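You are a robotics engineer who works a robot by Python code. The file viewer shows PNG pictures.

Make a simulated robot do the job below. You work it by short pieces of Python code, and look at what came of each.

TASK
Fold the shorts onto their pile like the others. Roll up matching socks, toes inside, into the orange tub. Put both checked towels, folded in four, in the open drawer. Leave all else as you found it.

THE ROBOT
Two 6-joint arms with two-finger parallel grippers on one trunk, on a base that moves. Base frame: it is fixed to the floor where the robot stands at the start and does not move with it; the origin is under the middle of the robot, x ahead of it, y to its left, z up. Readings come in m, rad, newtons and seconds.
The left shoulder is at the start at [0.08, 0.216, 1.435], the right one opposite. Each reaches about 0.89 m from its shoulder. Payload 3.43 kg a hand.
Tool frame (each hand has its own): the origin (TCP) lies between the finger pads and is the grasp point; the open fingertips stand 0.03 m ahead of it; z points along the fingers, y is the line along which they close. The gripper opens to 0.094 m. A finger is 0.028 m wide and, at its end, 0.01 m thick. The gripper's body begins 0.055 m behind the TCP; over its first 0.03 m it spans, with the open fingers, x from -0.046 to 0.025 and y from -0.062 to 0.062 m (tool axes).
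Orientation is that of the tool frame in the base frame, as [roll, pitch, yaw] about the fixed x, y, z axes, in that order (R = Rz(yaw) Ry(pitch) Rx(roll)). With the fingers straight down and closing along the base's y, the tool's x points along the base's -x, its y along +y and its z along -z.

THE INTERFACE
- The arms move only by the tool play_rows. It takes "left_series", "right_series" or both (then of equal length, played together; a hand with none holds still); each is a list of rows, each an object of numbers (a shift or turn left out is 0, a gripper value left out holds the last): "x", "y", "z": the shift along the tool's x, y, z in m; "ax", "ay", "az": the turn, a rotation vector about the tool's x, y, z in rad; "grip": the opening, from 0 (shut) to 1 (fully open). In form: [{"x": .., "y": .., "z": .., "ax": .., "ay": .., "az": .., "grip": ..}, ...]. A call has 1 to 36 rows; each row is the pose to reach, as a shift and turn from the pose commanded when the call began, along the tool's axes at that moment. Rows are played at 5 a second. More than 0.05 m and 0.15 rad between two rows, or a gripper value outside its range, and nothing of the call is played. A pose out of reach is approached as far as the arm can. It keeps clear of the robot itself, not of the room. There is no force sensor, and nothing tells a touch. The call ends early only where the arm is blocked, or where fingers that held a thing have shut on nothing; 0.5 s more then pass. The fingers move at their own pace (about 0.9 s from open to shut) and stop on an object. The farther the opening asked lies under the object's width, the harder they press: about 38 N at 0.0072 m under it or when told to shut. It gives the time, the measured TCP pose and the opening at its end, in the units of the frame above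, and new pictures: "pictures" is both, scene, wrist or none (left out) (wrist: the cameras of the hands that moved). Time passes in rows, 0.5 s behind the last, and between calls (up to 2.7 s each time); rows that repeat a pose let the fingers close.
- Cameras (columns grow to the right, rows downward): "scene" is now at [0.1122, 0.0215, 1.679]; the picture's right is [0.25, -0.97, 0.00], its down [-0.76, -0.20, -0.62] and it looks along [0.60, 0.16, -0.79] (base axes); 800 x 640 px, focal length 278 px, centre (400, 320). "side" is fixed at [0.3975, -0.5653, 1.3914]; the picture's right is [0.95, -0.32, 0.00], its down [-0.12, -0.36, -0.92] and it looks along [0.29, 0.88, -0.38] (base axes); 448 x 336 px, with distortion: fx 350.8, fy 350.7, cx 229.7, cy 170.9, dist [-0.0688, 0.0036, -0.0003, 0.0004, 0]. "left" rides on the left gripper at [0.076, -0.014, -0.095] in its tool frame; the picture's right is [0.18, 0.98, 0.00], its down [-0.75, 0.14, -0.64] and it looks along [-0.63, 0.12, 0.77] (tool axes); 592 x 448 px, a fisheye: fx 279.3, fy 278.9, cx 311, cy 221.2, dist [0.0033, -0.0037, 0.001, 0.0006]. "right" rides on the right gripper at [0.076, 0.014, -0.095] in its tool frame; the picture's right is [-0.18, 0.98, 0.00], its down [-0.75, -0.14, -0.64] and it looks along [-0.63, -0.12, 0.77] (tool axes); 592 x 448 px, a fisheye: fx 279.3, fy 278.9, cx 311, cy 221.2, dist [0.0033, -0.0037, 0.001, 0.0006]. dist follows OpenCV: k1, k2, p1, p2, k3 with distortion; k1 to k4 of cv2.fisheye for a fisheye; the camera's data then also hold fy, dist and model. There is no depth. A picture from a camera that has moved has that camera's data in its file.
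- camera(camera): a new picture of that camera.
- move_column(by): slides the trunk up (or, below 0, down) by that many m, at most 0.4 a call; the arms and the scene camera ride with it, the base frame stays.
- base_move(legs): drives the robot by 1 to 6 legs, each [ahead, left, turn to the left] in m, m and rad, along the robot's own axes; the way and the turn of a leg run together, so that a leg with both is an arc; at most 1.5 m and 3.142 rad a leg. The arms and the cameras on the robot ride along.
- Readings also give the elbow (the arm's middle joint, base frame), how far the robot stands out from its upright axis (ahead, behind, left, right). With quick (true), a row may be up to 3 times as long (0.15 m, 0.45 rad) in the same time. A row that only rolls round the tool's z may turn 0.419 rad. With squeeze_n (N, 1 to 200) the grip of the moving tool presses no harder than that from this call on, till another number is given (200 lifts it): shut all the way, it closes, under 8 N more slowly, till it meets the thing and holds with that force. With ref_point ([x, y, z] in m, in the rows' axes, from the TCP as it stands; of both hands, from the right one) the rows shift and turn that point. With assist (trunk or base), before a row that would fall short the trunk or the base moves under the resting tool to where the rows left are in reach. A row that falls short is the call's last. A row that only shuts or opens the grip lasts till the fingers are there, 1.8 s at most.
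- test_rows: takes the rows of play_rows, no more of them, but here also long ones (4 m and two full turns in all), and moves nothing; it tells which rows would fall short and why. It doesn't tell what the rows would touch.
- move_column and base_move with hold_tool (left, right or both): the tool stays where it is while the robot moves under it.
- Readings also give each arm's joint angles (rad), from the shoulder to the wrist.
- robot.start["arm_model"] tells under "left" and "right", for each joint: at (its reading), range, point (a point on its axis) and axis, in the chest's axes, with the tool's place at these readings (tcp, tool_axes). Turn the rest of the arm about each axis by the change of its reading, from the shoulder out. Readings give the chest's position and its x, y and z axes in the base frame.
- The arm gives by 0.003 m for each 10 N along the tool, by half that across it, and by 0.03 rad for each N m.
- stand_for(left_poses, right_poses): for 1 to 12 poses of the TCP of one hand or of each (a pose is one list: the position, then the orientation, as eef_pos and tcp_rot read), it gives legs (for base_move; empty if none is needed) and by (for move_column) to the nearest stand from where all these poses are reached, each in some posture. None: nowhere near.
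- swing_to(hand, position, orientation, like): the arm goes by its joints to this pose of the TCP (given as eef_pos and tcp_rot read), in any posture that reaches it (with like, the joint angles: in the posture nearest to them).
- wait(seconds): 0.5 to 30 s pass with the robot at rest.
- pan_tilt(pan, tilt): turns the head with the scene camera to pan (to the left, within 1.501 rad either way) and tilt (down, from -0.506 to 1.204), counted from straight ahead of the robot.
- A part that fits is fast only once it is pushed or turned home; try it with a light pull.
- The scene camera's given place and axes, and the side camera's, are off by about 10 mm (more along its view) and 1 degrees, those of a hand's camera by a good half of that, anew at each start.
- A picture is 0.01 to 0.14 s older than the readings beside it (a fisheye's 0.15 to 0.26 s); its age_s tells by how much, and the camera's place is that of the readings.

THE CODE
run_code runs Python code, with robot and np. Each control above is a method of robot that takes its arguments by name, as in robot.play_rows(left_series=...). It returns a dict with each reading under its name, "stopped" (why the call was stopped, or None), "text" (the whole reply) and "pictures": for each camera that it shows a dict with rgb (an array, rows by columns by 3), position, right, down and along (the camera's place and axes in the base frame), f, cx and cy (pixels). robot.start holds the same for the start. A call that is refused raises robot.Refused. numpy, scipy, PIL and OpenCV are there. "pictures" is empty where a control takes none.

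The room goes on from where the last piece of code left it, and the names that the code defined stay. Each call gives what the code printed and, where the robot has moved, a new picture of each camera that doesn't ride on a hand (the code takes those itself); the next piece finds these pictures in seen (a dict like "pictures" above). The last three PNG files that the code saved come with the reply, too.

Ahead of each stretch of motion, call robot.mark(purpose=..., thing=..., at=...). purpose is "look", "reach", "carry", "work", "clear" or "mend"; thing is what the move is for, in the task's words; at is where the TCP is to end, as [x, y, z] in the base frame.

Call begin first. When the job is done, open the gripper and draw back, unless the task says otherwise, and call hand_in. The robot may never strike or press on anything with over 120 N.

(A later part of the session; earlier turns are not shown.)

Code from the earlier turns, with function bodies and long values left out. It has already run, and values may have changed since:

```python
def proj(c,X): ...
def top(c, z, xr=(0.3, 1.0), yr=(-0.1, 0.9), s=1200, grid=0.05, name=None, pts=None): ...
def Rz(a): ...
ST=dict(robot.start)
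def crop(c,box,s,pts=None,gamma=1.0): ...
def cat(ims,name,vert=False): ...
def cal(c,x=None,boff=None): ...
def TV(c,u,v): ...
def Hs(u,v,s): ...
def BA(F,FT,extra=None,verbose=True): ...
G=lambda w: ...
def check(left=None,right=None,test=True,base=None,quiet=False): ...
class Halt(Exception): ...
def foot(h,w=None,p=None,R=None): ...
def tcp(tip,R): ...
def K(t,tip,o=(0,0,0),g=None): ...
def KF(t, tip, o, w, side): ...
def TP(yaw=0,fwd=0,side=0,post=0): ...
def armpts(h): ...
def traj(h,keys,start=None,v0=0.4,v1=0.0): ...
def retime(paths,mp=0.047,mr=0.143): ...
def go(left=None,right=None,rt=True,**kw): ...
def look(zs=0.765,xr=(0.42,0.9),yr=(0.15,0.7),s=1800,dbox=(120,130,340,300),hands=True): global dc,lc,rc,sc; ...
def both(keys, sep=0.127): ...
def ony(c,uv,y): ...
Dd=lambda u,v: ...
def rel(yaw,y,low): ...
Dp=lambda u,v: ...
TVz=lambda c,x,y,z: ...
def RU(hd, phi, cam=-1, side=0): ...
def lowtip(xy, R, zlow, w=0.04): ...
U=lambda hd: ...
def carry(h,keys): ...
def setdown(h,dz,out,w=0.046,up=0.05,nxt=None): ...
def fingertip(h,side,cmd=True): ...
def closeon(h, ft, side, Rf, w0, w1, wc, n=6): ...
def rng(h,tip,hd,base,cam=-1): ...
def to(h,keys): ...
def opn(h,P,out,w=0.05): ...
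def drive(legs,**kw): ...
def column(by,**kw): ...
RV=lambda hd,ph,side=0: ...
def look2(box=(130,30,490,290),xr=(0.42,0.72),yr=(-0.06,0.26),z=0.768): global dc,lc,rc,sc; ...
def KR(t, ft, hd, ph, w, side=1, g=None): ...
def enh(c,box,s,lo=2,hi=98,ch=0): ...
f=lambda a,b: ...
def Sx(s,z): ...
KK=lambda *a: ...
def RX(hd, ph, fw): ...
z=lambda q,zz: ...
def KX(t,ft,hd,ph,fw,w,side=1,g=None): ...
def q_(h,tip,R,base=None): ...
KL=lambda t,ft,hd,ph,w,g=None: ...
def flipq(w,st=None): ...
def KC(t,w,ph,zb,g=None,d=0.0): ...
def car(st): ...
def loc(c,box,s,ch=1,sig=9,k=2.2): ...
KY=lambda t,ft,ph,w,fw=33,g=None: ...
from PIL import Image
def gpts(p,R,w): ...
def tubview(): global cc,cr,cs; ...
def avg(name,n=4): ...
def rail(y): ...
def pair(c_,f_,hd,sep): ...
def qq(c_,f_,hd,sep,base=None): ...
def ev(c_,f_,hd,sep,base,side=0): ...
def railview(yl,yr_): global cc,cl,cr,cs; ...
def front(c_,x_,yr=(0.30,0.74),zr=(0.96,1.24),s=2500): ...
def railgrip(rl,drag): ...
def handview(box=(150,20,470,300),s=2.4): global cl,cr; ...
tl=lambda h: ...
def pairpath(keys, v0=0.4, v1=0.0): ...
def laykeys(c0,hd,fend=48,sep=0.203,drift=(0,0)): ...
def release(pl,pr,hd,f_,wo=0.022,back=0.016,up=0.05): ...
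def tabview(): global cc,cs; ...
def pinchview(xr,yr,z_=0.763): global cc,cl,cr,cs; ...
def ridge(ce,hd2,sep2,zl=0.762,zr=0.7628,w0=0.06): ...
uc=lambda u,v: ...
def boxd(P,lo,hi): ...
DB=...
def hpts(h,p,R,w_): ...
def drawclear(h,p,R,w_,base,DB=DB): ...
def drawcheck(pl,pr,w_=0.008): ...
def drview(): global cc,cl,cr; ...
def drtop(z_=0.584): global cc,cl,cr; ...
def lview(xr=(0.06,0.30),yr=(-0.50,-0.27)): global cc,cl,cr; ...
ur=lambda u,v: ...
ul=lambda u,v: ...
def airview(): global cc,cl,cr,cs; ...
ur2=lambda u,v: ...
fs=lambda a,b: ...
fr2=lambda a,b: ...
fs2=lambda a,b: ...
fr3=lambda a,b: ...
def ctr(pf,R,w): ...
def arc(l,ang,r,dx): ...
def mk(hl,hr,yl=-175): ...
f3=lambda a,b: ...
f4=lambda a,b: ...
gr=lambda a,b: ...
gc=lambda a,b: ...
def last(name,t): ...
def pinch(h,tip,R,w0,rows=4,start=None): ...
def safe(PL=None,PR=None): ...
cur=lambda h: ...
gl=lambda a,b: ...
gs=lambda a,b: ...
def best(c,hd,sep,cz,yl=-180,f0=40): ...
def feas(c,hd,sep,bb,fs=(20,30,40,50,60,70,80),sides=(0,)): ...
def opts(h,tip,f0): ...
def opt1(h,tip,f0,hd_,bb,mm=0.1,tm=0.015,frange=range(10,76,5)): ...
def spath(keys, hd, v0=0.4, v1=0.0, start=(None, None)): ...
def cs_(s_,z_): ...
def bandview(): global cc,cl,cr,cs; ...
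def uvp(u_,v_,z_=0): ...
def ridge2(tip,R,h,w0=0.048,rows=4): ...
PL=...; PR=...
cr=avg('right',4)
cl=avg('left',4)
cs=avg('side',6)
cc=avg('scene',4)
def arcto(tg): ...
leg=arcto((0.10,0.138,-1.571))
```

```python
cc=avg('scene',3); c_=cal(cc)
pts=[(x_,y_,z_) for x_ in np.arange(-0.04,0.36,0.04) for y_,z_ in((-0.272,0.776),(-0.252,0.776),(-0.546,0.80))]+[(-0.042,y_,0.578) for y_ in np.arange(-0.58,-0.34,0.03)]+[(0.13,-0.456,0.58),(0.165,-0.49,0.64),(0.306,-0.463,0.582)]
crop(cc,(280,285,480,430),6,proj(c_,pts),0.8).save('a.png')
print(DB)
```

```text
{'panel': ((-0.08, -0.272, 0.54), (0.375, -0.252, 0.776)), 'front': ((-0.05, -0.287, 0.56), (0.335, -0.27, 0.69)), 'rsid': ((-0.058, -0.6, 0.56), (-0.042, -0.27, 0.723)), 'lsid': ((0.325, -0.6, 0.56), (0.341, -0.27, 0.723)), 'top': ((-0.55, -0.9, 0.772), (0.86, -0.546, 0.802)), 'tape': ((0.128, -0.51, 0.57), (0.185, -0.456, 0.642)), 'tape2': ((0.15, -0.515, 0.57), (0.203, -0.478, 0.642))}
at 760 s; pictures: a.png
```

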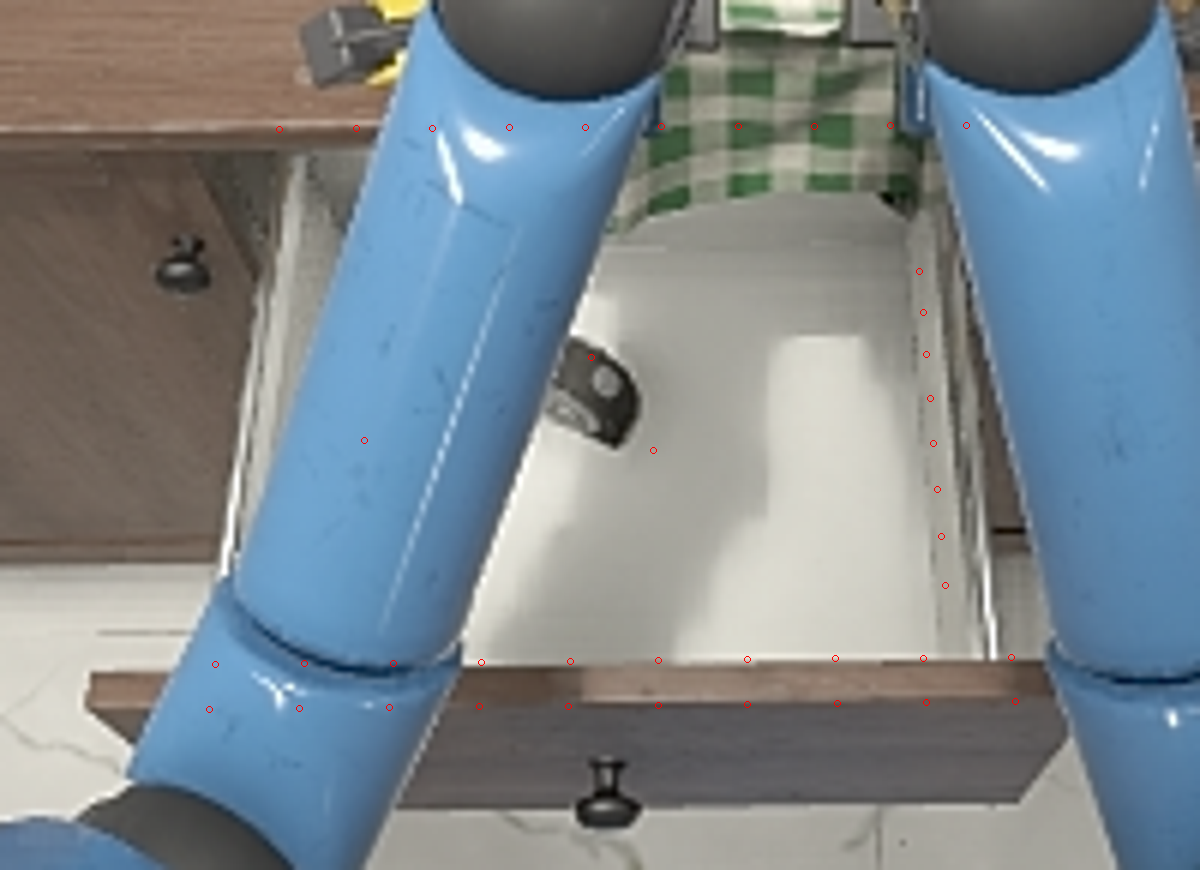

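```python
XC=0.149; SP=0.139
robot.mark(purpose='carry',thing='green checked towel',at=[XC,-0.31,0.75])
PL,PR=pairpath([(9,(XC,-0.385,0.897),25,-90,SP,0.0)])
if safe(PL,PR)>0.012:
    go(PL,PR); column(-0.05)
    PL,PR=pairpath([(5,(XC,-0.345,0.775),6,-90,SP,0.0),(9,(XC,-0.316,0.728),-5,-90,SP,0.0)])
    drawcheck(PL,PR)
    if safe(PL,PR)>0.012: go(PL,PR); drview()
```

```text
clear [0.028 0.028 0.028 0.028 0.029 0.029 0.029 0.029 0.029] 0.029
rows 9 {'left': (0.0228, 0.025), 'right': (0.0227, 0.024)} arms/torso/joint margin/short [0.028 0.022 0.159 0.   ]
every row is in reach
t 762.6 stopped None base [0.0983, 0.0483, -1.583] chest z 1.3101
  left [ 0.2181 -0.3715  0.9245] err mm [-0.4  0.8  0.3] rot err [-0.002 -0.005 -0.003] w 0.0027 q [-0.356, -0.115, 0.0, 2.34, -0.161, -1.813, -1.278]
  right [ 0.0796 -0.3715  0.9247] err mm [0.1 0.8 0.5] rot err [-0.001  0.002 -0.002] w 0.0032 q [-0.667, 0.03, 0.0, 2.187, -0.276, -1.852, -1.042]
wall 9.9
[] None
t 763.8 stopped None base [0.0983, 0.0483, -1.583] chest z 1.2603
  left [ 0.2178 -0.3716  0.8751] err mm [0. 0. 0.] rot err [0. 0. 0.] w 0.0027 q [-0.356, -0.113, 0.0, 2.34, -0.162, -1.813, -1.276]
  right [ 0.0798 -0.3718  0.8748] err mm [0. 0. 0.] rot err [0. 0. 0.] w 0.0032 q [-0.667, 0.03, 0.0, 2.185, -0.276, -1.85, -1.04]
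{'panel': 0.029, 'front': 0.042, 'rsid': 0.108, 'lsid': 0.093, 'top': 0.158, 'tape': 0.153, 'tape2': 0.171}
clear [0.027 0.028 0.028 0.029 0.029 0.029 0.029 0.029 0.029] 0.029
rows 9 {'left': (0.0179, 0.078), 'right': (0.0179, 0.078)} arms/torso/joint margin/short [0.027 0.022 0.031 0.   ]
every row is in reach
t 766.1 stopped None base [0.0983, 0.0483, -1.583] chest z 1.2604
  left [ 0.2183 -0.3184  0.7576] err mm [-0.2  0.2 -0.3] rot err [0.    0.002 0.004] w 0.0027 q [-0.293, -0.087, 0.0, 1.981, 0.031, -1.976, -1.25]
  right [ 0.0791 -0.3178  0.7576] err mm [-0.4  0.8 -0.3] rot err [ 0.    -0.005 -0.   ] w 0.0032 q [-0.576, 0.038, 0.0, 1.845, 0.054, -1.953, -0.99]
wall 10.4
at 766 s; pictures: scene, side, a.png, b.png
```

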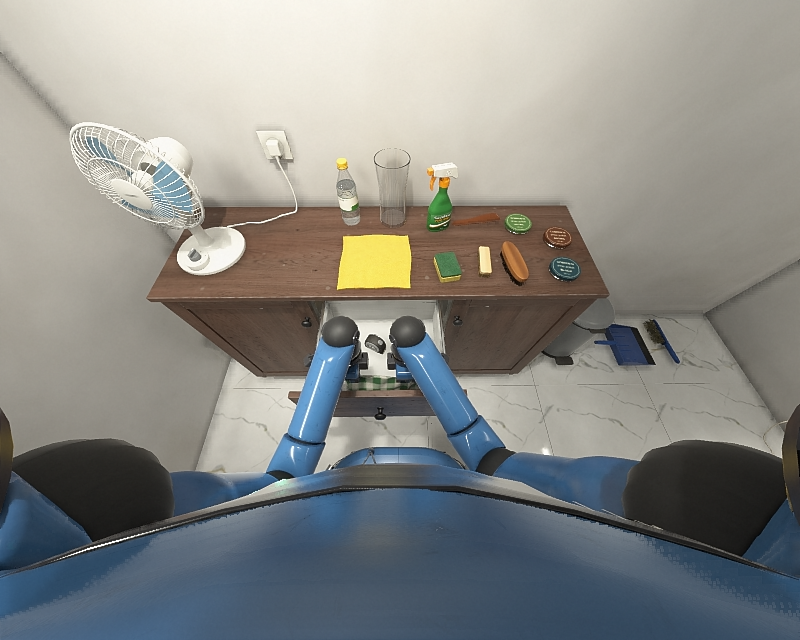

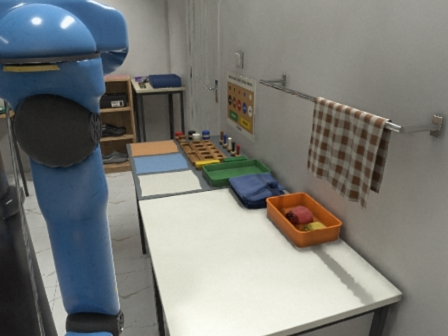

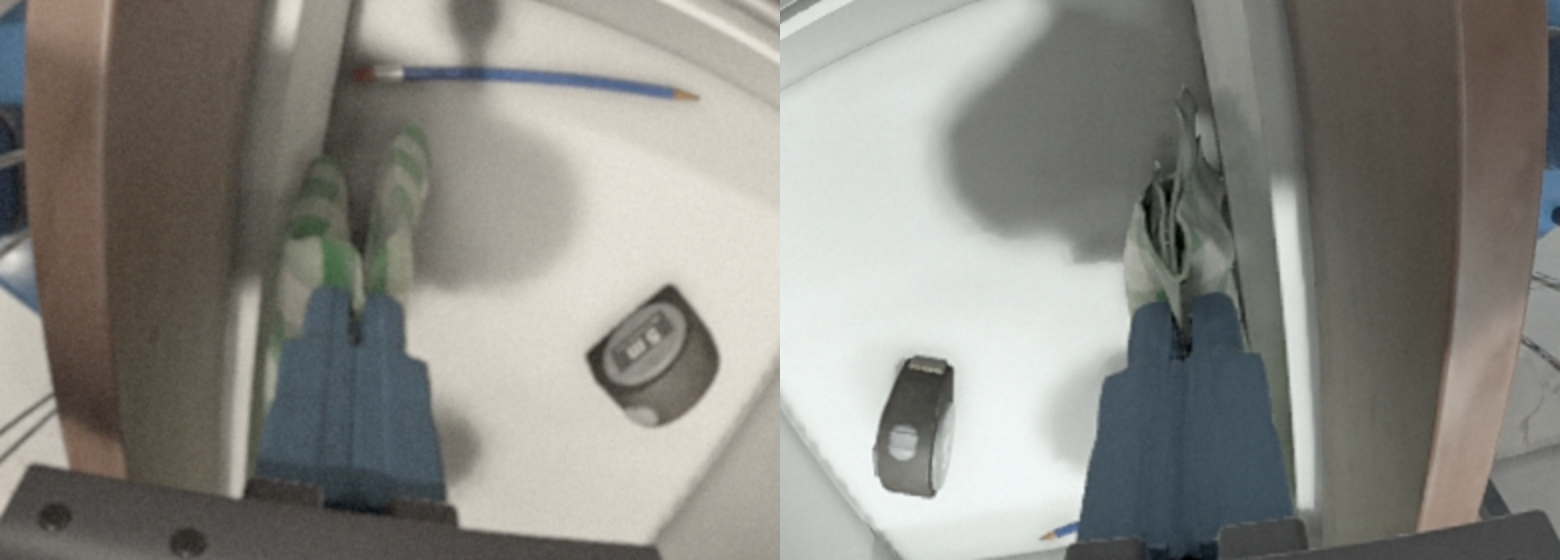

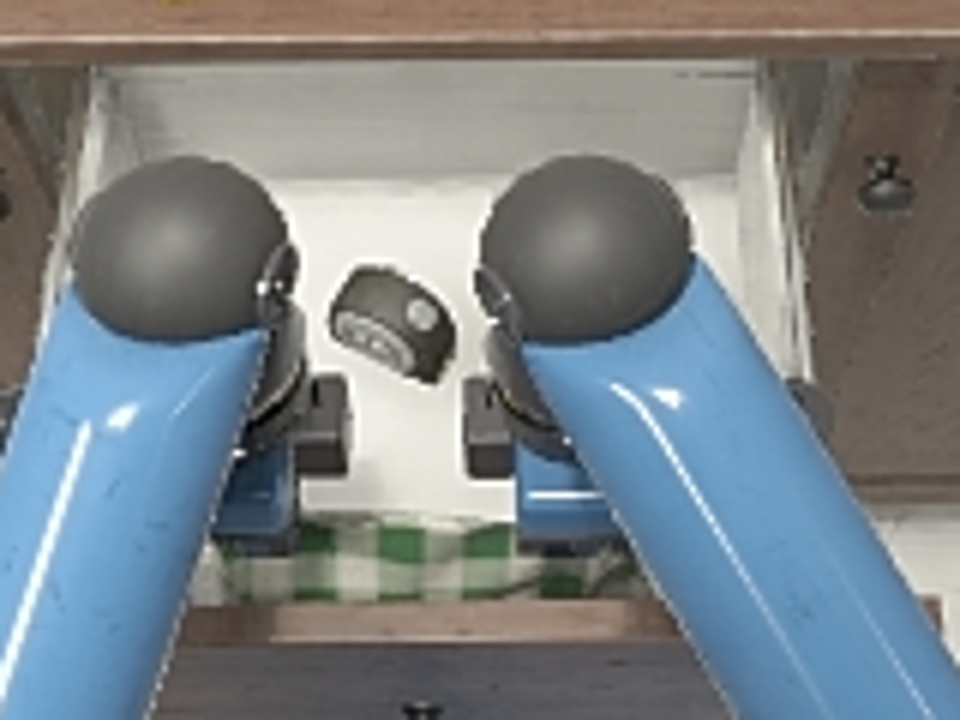

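```python
PL,PR=pairpath([(4,(XC,-0.301,0.712),-10,-90,SP,0.0)])
drawcheck(PL,PR)
go(PL,PR)
cl=avg('left',2); cr=avg('right',2)
cat([crop(cl,(220,40,400,200),4.5,None,0.6),crop(cr,(230,20,400,200),4,None,0.6)],'a.png')
```

```text
{'panel': 0.015, 'front': 0.024, 'rsid': 0.104, 'lsid': 0.092, 'top': 0.162, 'tape': 0.154, 'tape2': 0.172}
rows 4 {'left': (0.0069, 0.029), 'right': (0.0069, 0.029)} arms/torso/joint margin/short [0.029 0.026 0.007 0.   ]
every row is in reach
t 768.5 stopped None base [0.0983, 0.0483, -1.583] chest z 1.2604
  left [ 0.2179 -0.3062  0.7408] err mm [-0.6  0.  -0.7] rot err [-0.003  0.005  0.005] w 0.0027 q [-0.288, -0.084, 0.0, 1.918, 0.061, -1.995, -1.244]
  right [ 0.0796 -0.3056  0.7419] err mm [0.1 0.6 0.4] rot err [ 0.003 -0.    -0.   ] w 0.0032 q [-0.571, 0.047, 0.0, 1.777, 0.101, -1.972, -0.981]
wall 5.9
at 769 s; pictures: scene, side, a.png
```

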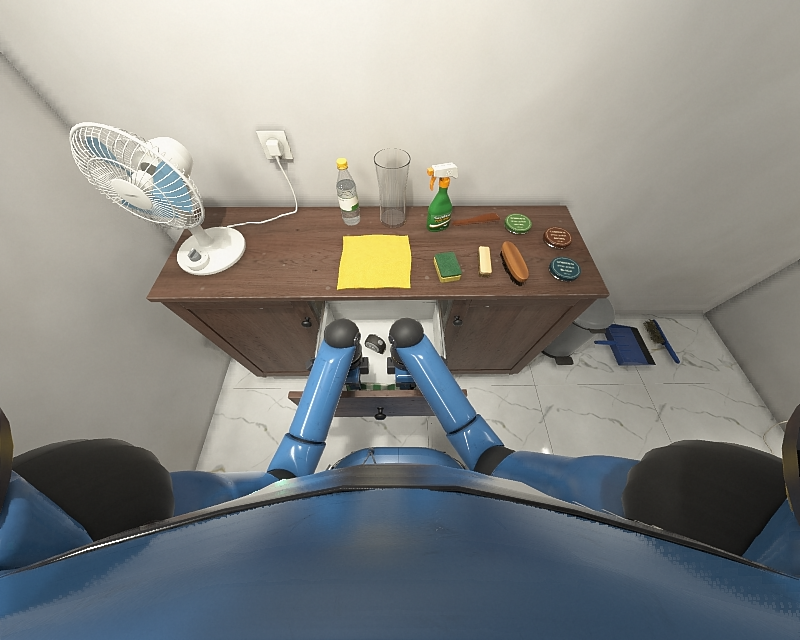

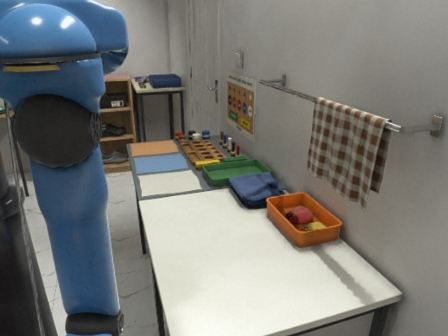

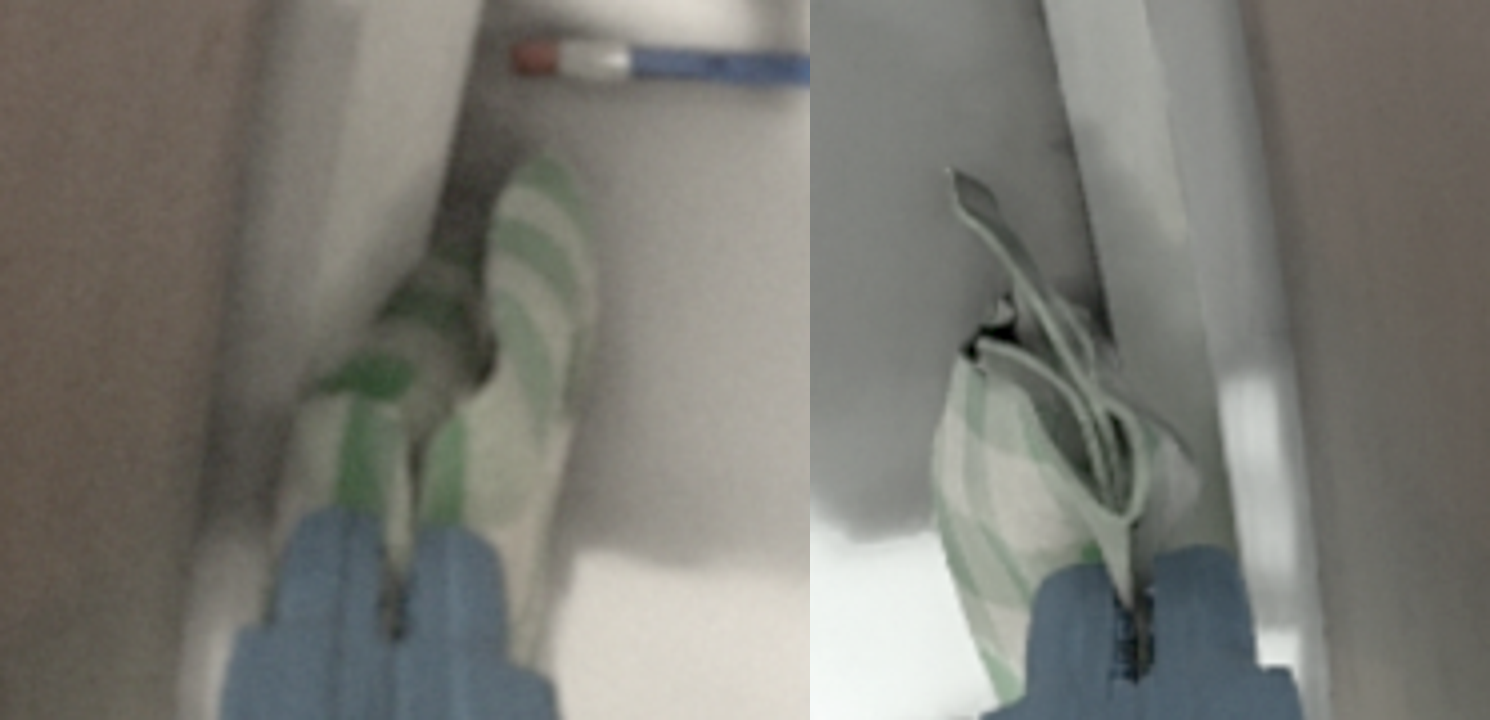

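```python
PL,PR=pairpath([(2,(XC,-0.306,0.701),-11,-90,SP,0.0),(5,(XC,-0.328,0.682),-13,-90,SP,0.0),(9,(XC,-0.367,0.649),-15,-90,SP,0.0)],v1=0.5)
drawcheck(PL,PR)
go(PL,PR)
cl=avg('left',2); cr=avg('right',2)
cat([crop(cl,(170,50,370,250),4,None,0.6),crop(cr,(240,30,440,230),4,None,0.6)],'a.png')
```

```text
{'panel': 0.01, 'front': 0.013, 'rsid': 0.043, 'lsid': 0.036, 'top': 0.083, 'tape': 0.073, 'tape2': 0.079}
rows 9 {'left': (0.0149, 0.012), 'right': (0.0149, 0.012)} arms/torso/joint margin/short [0.029 0.027 0.016 0.   ]
every row is in reach
t 771.4 stopped None base [0.0983, 0.0483, -1.583] chest z 1.2604
  left [ 0.218  -0.3741  0.6781] err mm [-0.5  0.7  0.1] rot err [-0.     0.003  0.003] w 0.0027 q [-0.225, 0.141, 0.0, 1.45, 0.066, -1.845, -1.319]
  right [ 0.0793 -0.374   0.6777] err mm [-0.2  0.8 -0.3] rot err [-0.002 -0.005  0.002] w 0.0032 q [-0.468, 0.257, 0.0, 1.293, 0.119, -1.782, -1.107]
wall 11.4
at 771 s; pictures: scene, side, a.png
```

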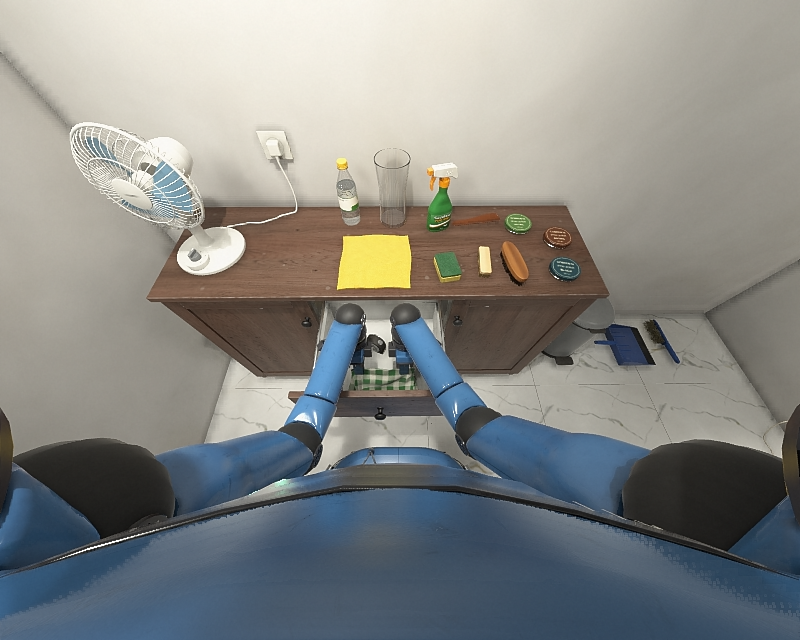

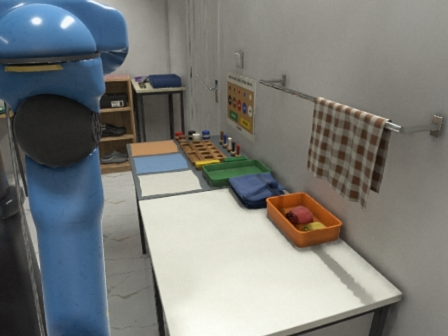

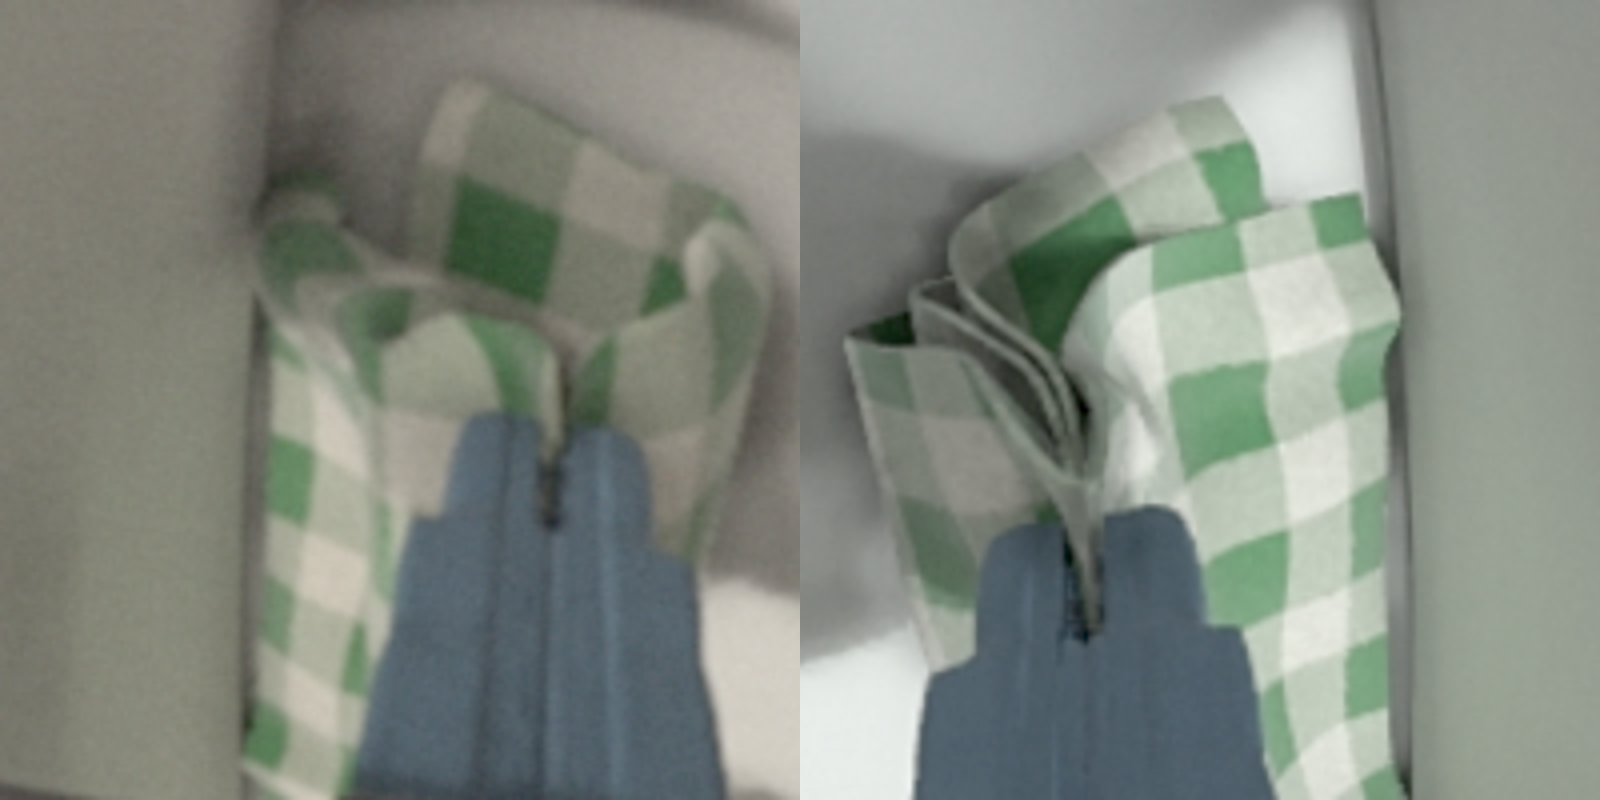

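```python
PL,PR=pairpath([(3,(XC,-0.372,0.668),-14,-90,SP,0.0),(7,(XC,-0.388,0.675),-13,-90,SP,0.0)])
drawcheck(PL,PR)
go(PL,PR)
def dv():
    global cl,cr
    cl=avg('left',2); cr=avg('right',2)
    cat([crop(cl,(150,40,370,260),3.6,None,0.6),crop(cr,(240,20,460,240),3.6,None,0.6)],'a.png'); ims=[]
    for c_,xr in((cl,(0.14,0.28)),(cr,(-0.01,0.13))):
        top(cal(c_),0.581,xr,(-0.47,-0.27),s=3600,name='t.png',grid=0.02); ims.append(Image.open('t.png').copy())
    cat(ims,'b.png')
dv()
```

```text
{'panel': 0.058, 'front': 0.067, 'rsid': 0.048, 'lsid': 0.042, 'top': 0.066, 'tape': 0.065, 'tape2': 0.082}
rows 7 {'left': (0.008, 0.007), 'right': (0.008, 0.007)} arms/torso/joint margin/short [0.029 0.061 0.117 0.   ]
every row is in reach
t 773.5 stopped None base [0.0983, 0.0483, -1.583] chest z 1.2604
  left [ 0.2182 -0.3943  0.7039] err mm [-0.3  0.4 -0.3] rot err [-0.001  0.007  0.005] w 0.0027 q [-0.216, 0.171, 0.0, 1.497, 0.061, -1.885, -1.325]
  right [ 0.0794 -0.3941  0.7042] err mm [-0.1  0.6 -0. ] rot err [ 0.004 -0.005  0.002] w 0.0032 q [-0.452, 0.286, 0.0, 1.339, 0.106, -1.833, -1.117]
wall 8.4
at 774 s; pictures: scene, side, a.png, t.png, b.png
```

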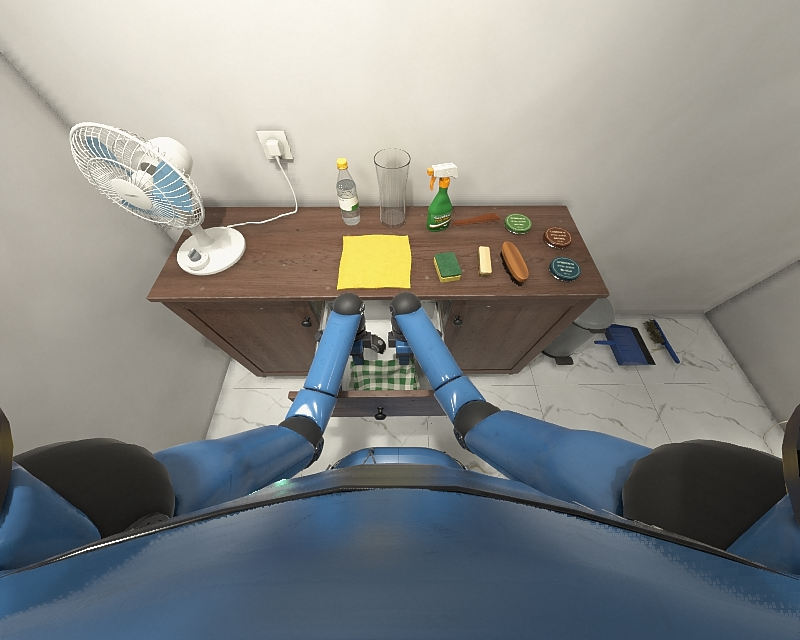

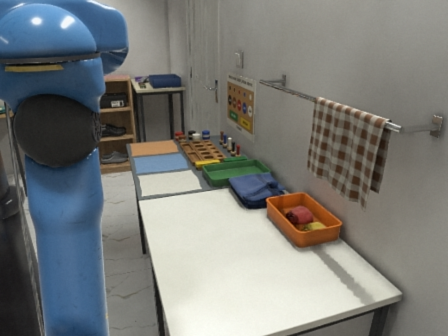

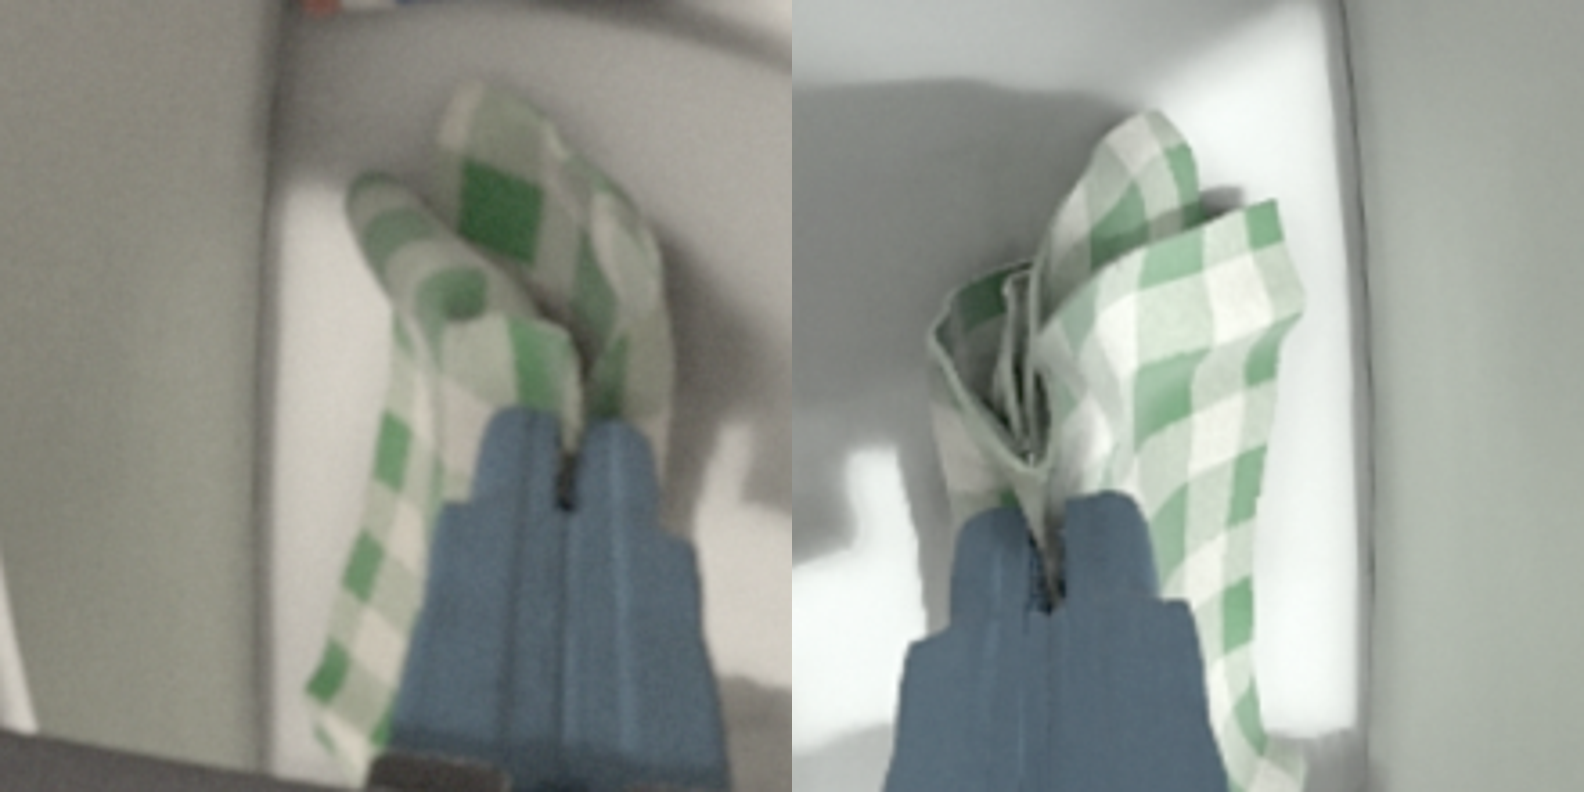

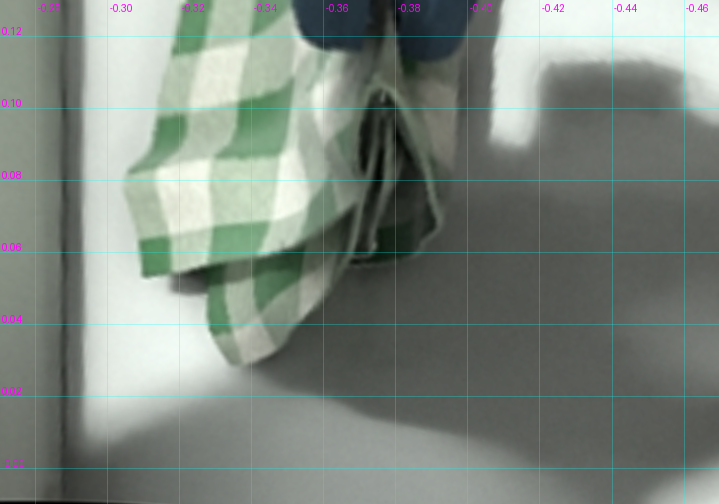

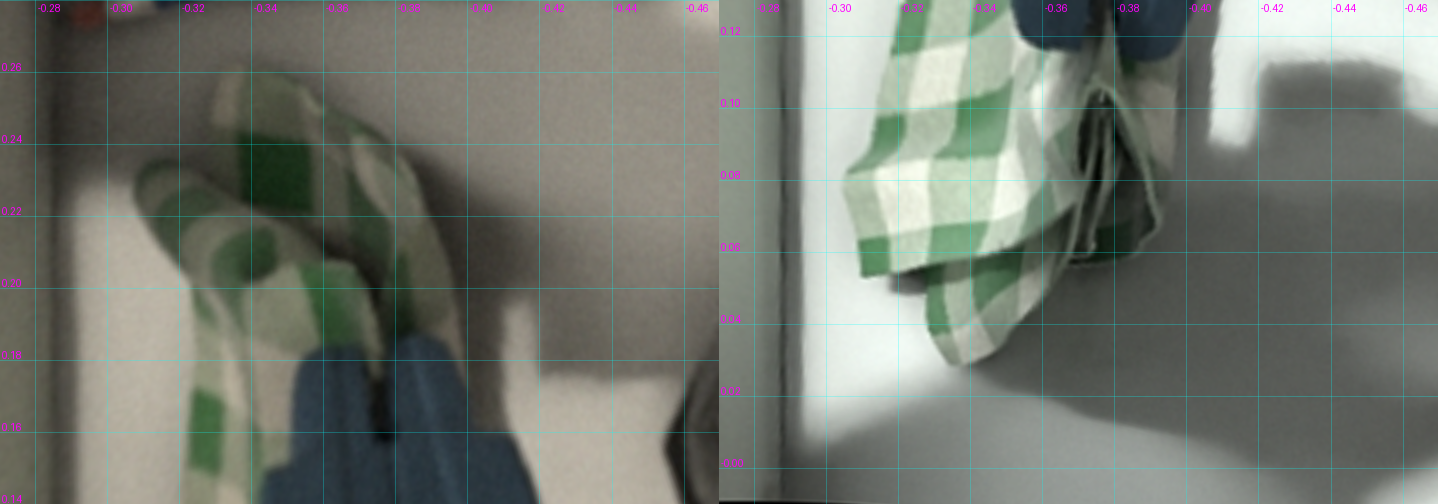

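```python
PL,PR=pairpath([(2,(XC,-0.399,0.671),-12.5,-90,SP,0.0),(6,(XC,-0.423,0.640),-12,-90,SP,0.0),(10,(XC,-0.442,0.612),-11,-90,SP,0.0),(13,(XC,-0.448,0.598),-11,-90,SP,0.0)])
drawcheck(PL,PR)
go(PL,PR); dv(); drtop(0.583); Image.open('a.png').save('c.png'); dv()
```

```text
{'panel': 0.077, 'front': 0.092, 'rsid': 0.026, 'lsid': 0.011, 'top': 0.009, 'tape': 0.019, 'tape2': 0.002}
rows 13 {'left': (0.0111, 0.006), 'right': (0.0111, 0.006)} arms/torso/joint margin/short [0.029 0.071 0.13  0.   ]
every row is in reach
t 777.0 stopped None base [0.0983, 0.0483, -1.583] chest z 1.2604
  left [ 0.218  -0.4533  0.6268] err mm [-0.5  0.4 -0.6] rot err [0.004 0.004 0.007] w 0.0027 q [-0.192, 0.382, 0.0, 0.953, 0.045, -1.525, -1.367]
  right [ 0.0803 -0.4532  0.6271] err mm [ 0.8  0.5 -0.3] rot err [ 0.006 -0.002  0.002] w 0.0032 q [-0.412, 0.543, 0.0, 0.689, 0.079, -1.414, -1.194]
wall 18.1
at 777 s; pictures: scene, side, a.png, t.png, b.png
```

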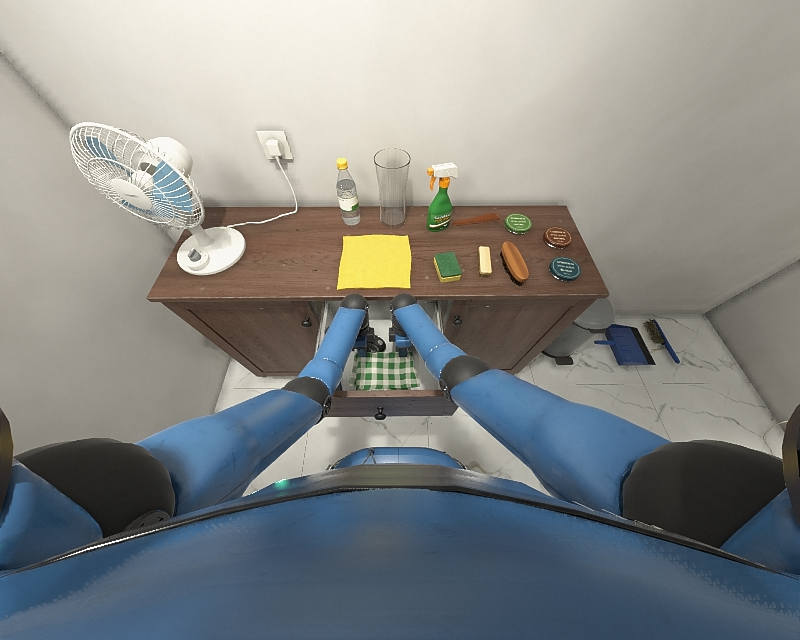

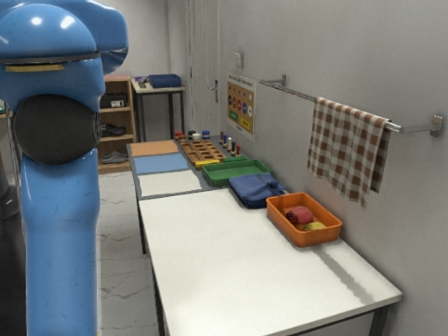

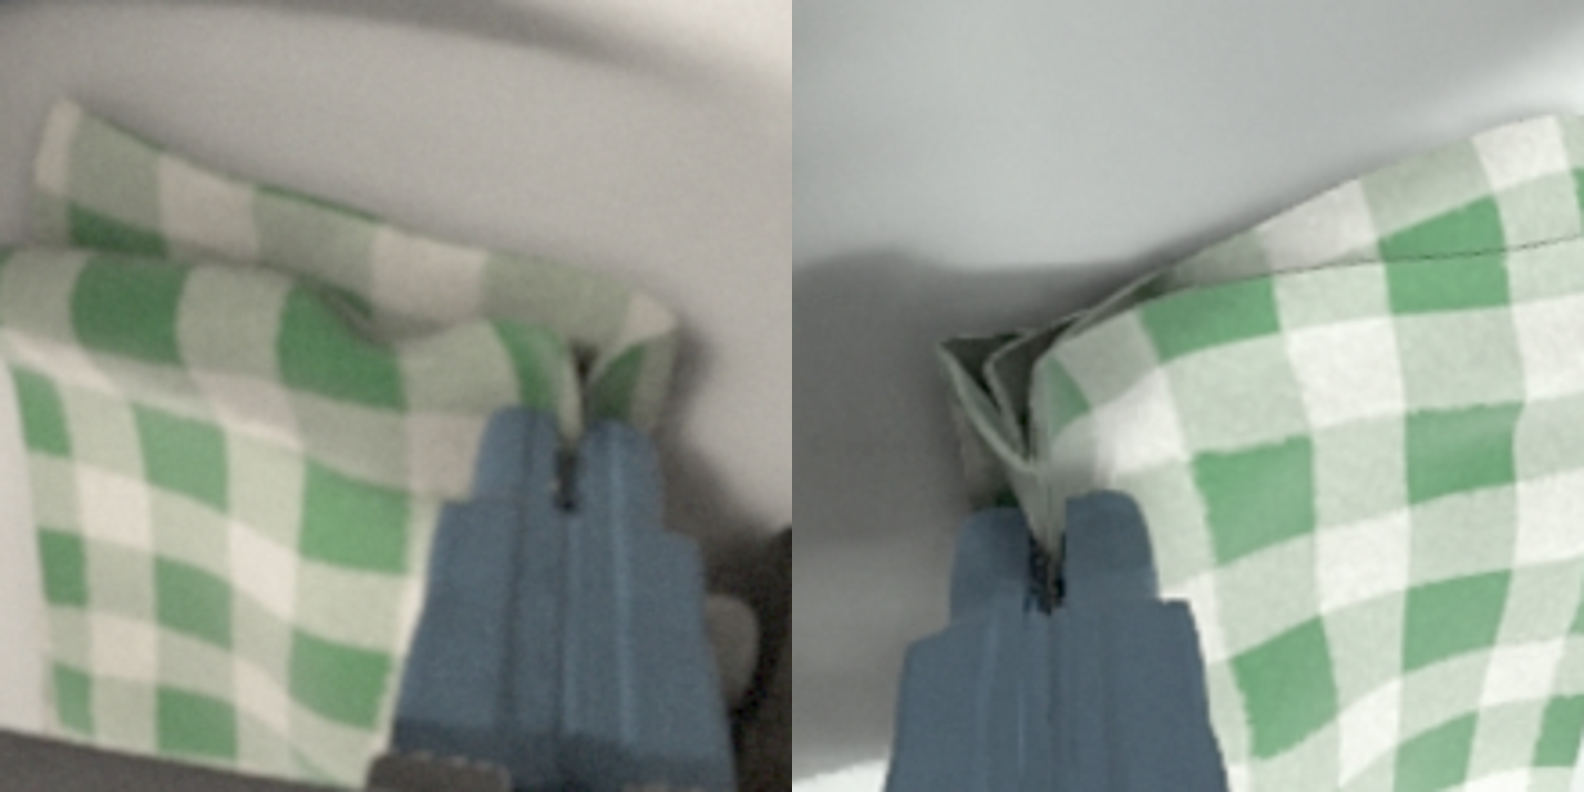

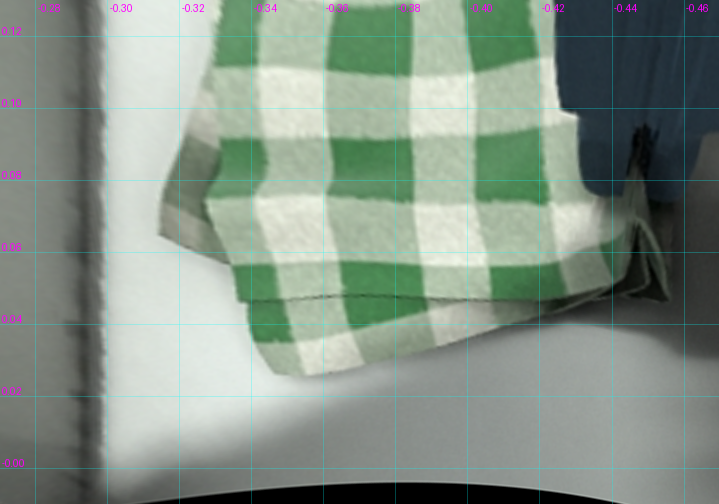

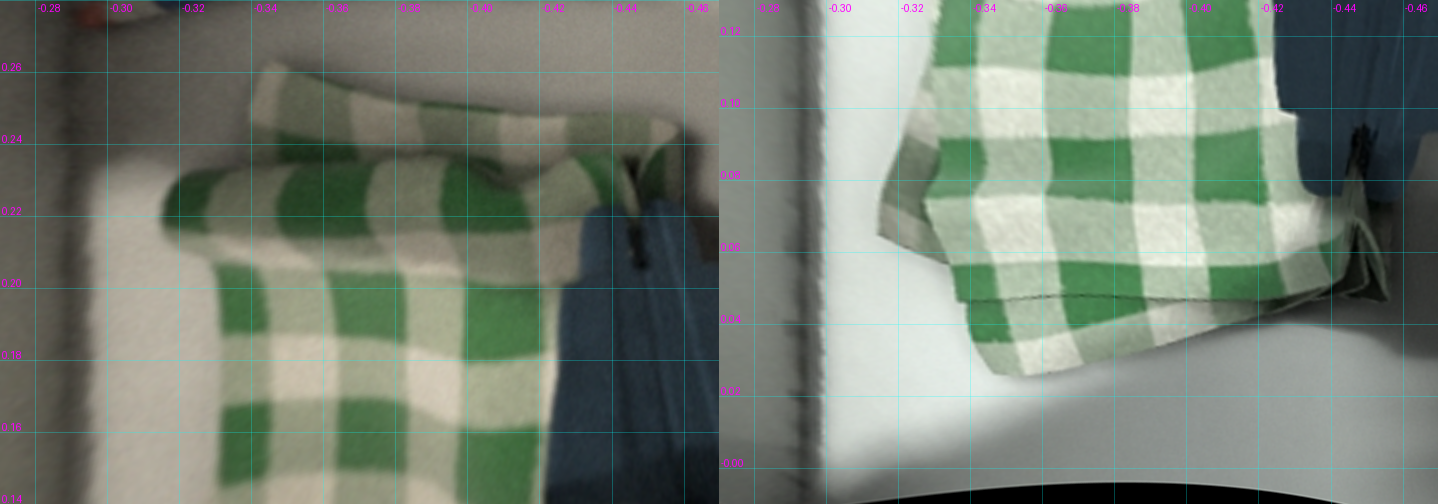

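```python
def drel(y0,z0,f0,dxl=0.005):
    out={}
    for h in('left','right'):
        dx=dxl if h=='left' else 0; wo=0.026 if h=='left' else 0.030
        def P(y_,z_,f_,d_=0): q=pair((XC,y_,z_),f_,-90,SP)[h]; return q[0]+[d_,0,0],q[1]
        a_=traj(h,[K(4,*P(y0,z0,f0),0.0)]); p,R,_=a_[-1]
        a_+=[(p,R,G(0.014)),(p,R,G(wo)),(p,R,G(wo))]
        a_+=traj(h,[K(3,*P(y0-0.009,z0+0.011,-9,dx),G(wo)),K(6,*P(y0-0.008,z0+0.044,-6,dx),G(wo)),K(9,*P(y0+0.012,z0+0.094,-3,dx),G(wo))],start=a_[-1])
        out[h]=a_
    return out['left'],out['right']
robot.mark(purpose='clear',thing='green checked towel',at=[XC,-0.42,0.72])
PL,PR=drel(-0.434,0.594,-13)
drawcheck(PL,PR)
go(PL,PR); drtop(0.584)
crop(cc,(330,325,440,405),9,None,0.8).save('b.png')
```

```text
{'panel': 0.071, 'front': 0.106, 'rsid': 0.026, 'lsid': 0.007, 'top': 0.01, 'tape': 0.019, 'tape2': 0.003}
rows 16 {'left': (0.0234, 0.027), 'right': (0.0234, 0.027)} arms/torso/joint margin/short [0.029 0.064 0.225 0.   ]
every row is in reach
t 785.8 stopped None base [0.0983, 0.0483, -1.583] chest z 1.2603
  left [ 0.2241 -0.4226  0.7181] err mm [0.6 1.  0.1] rot err [0.    0.004 0.007] w 0.0257 q [-0.208, 0.15, 0.0, 1.585, 0.016, -1.785, -1.34]
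  right [ 0.0795 -0.4228  0.7173] err mm [ 0.   0.8 -0.7] rot err [ 0.002 -0.004  0.002] w 0.0302 q [-0.461, 0.267, 0.0, 1.426, 0.026, -1.74, -1.121]
wall 49.4
at 786 s; pictures: scene, side, t.png, a.png, b.png
```

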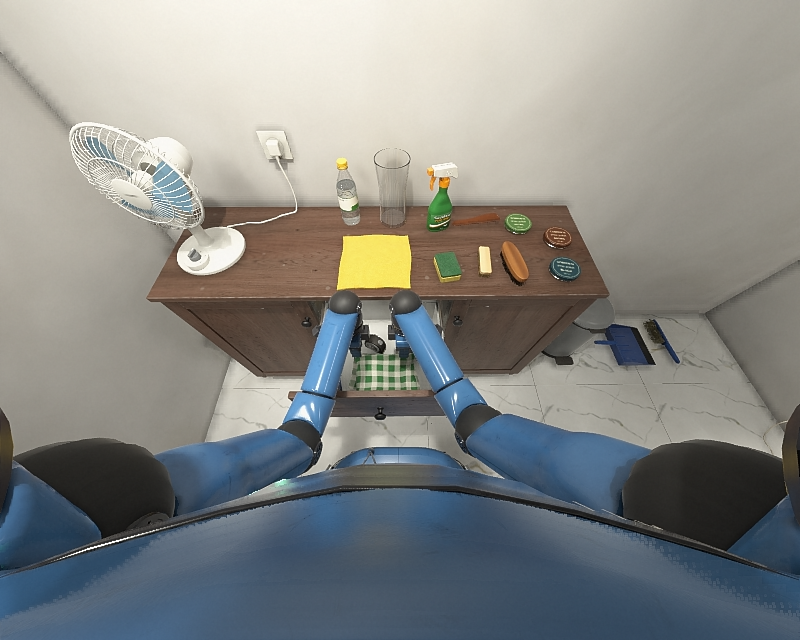

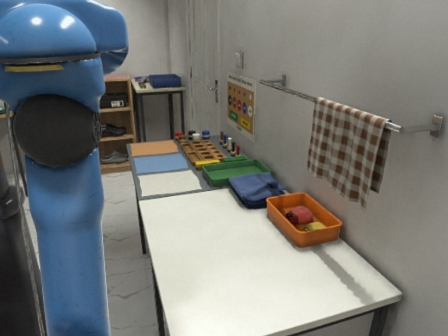

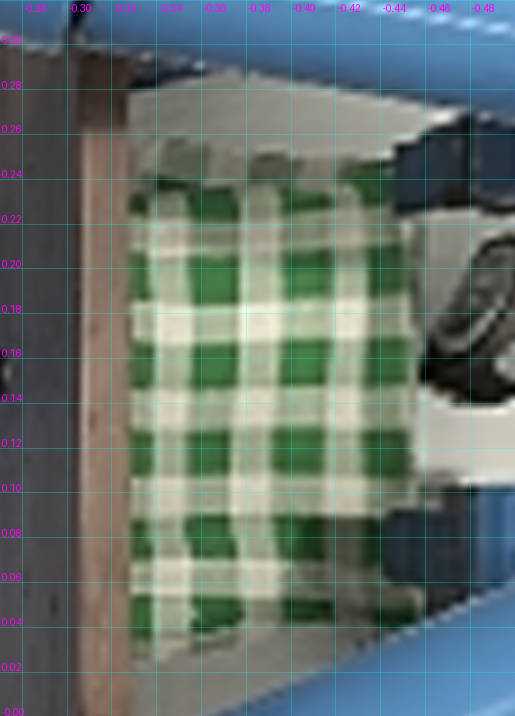

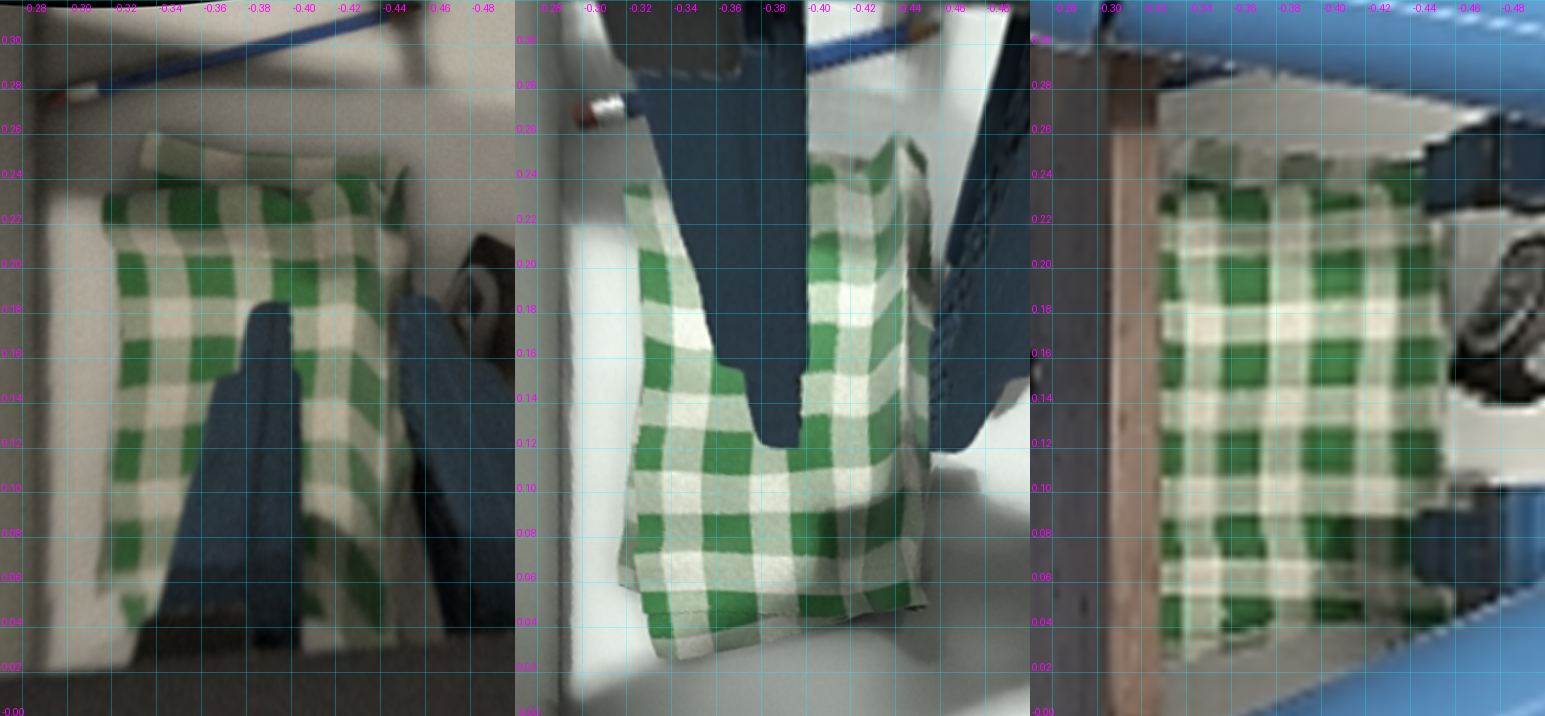

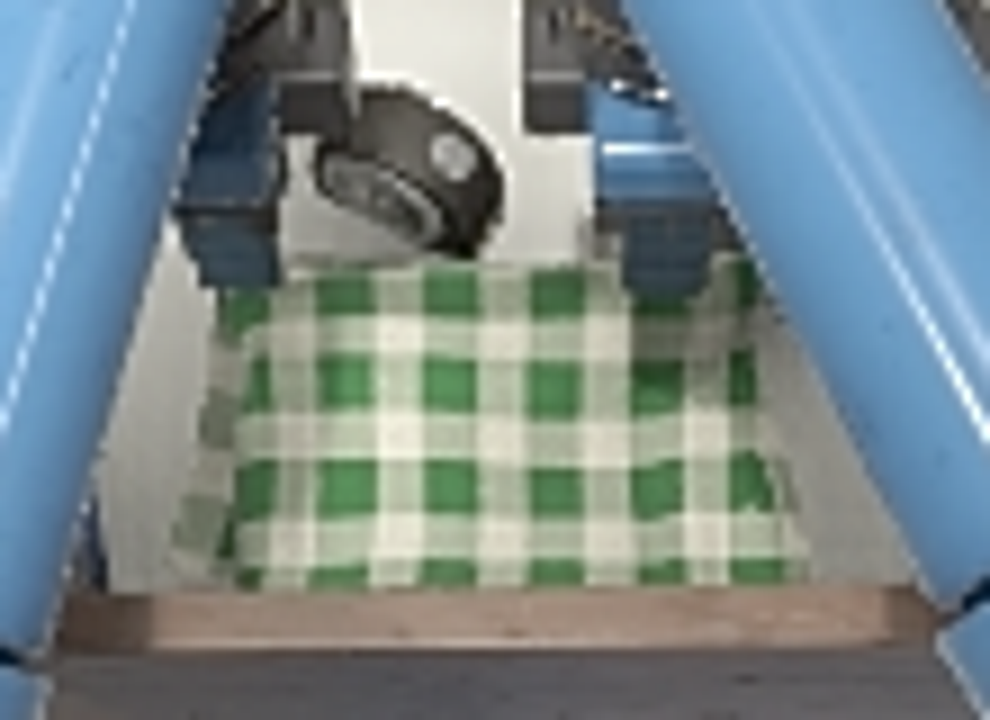

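```python
cl=avg('left',4); cr=avg('right',4)
cat([crop(cl,(180,40,400,260),3.8,None,0.6),crop(cr,(220,30,440,260),3.7,None,0.6)],'a.png')
ims=[]
for z_ in(0.59,0.60,0.61):
    row=[]
    for c_ in(cl,cr):
        top(cal(c_),z_,(0.03,0.27),(-0.48,-0.39),s=3000,name='t.png',grid=0.02); row.append(Image.open('t.png').copy())
    ims+=row
cat(ims,'b.png')
```

```text
at 786 s; pictures: a.png, t.png, b.png
```

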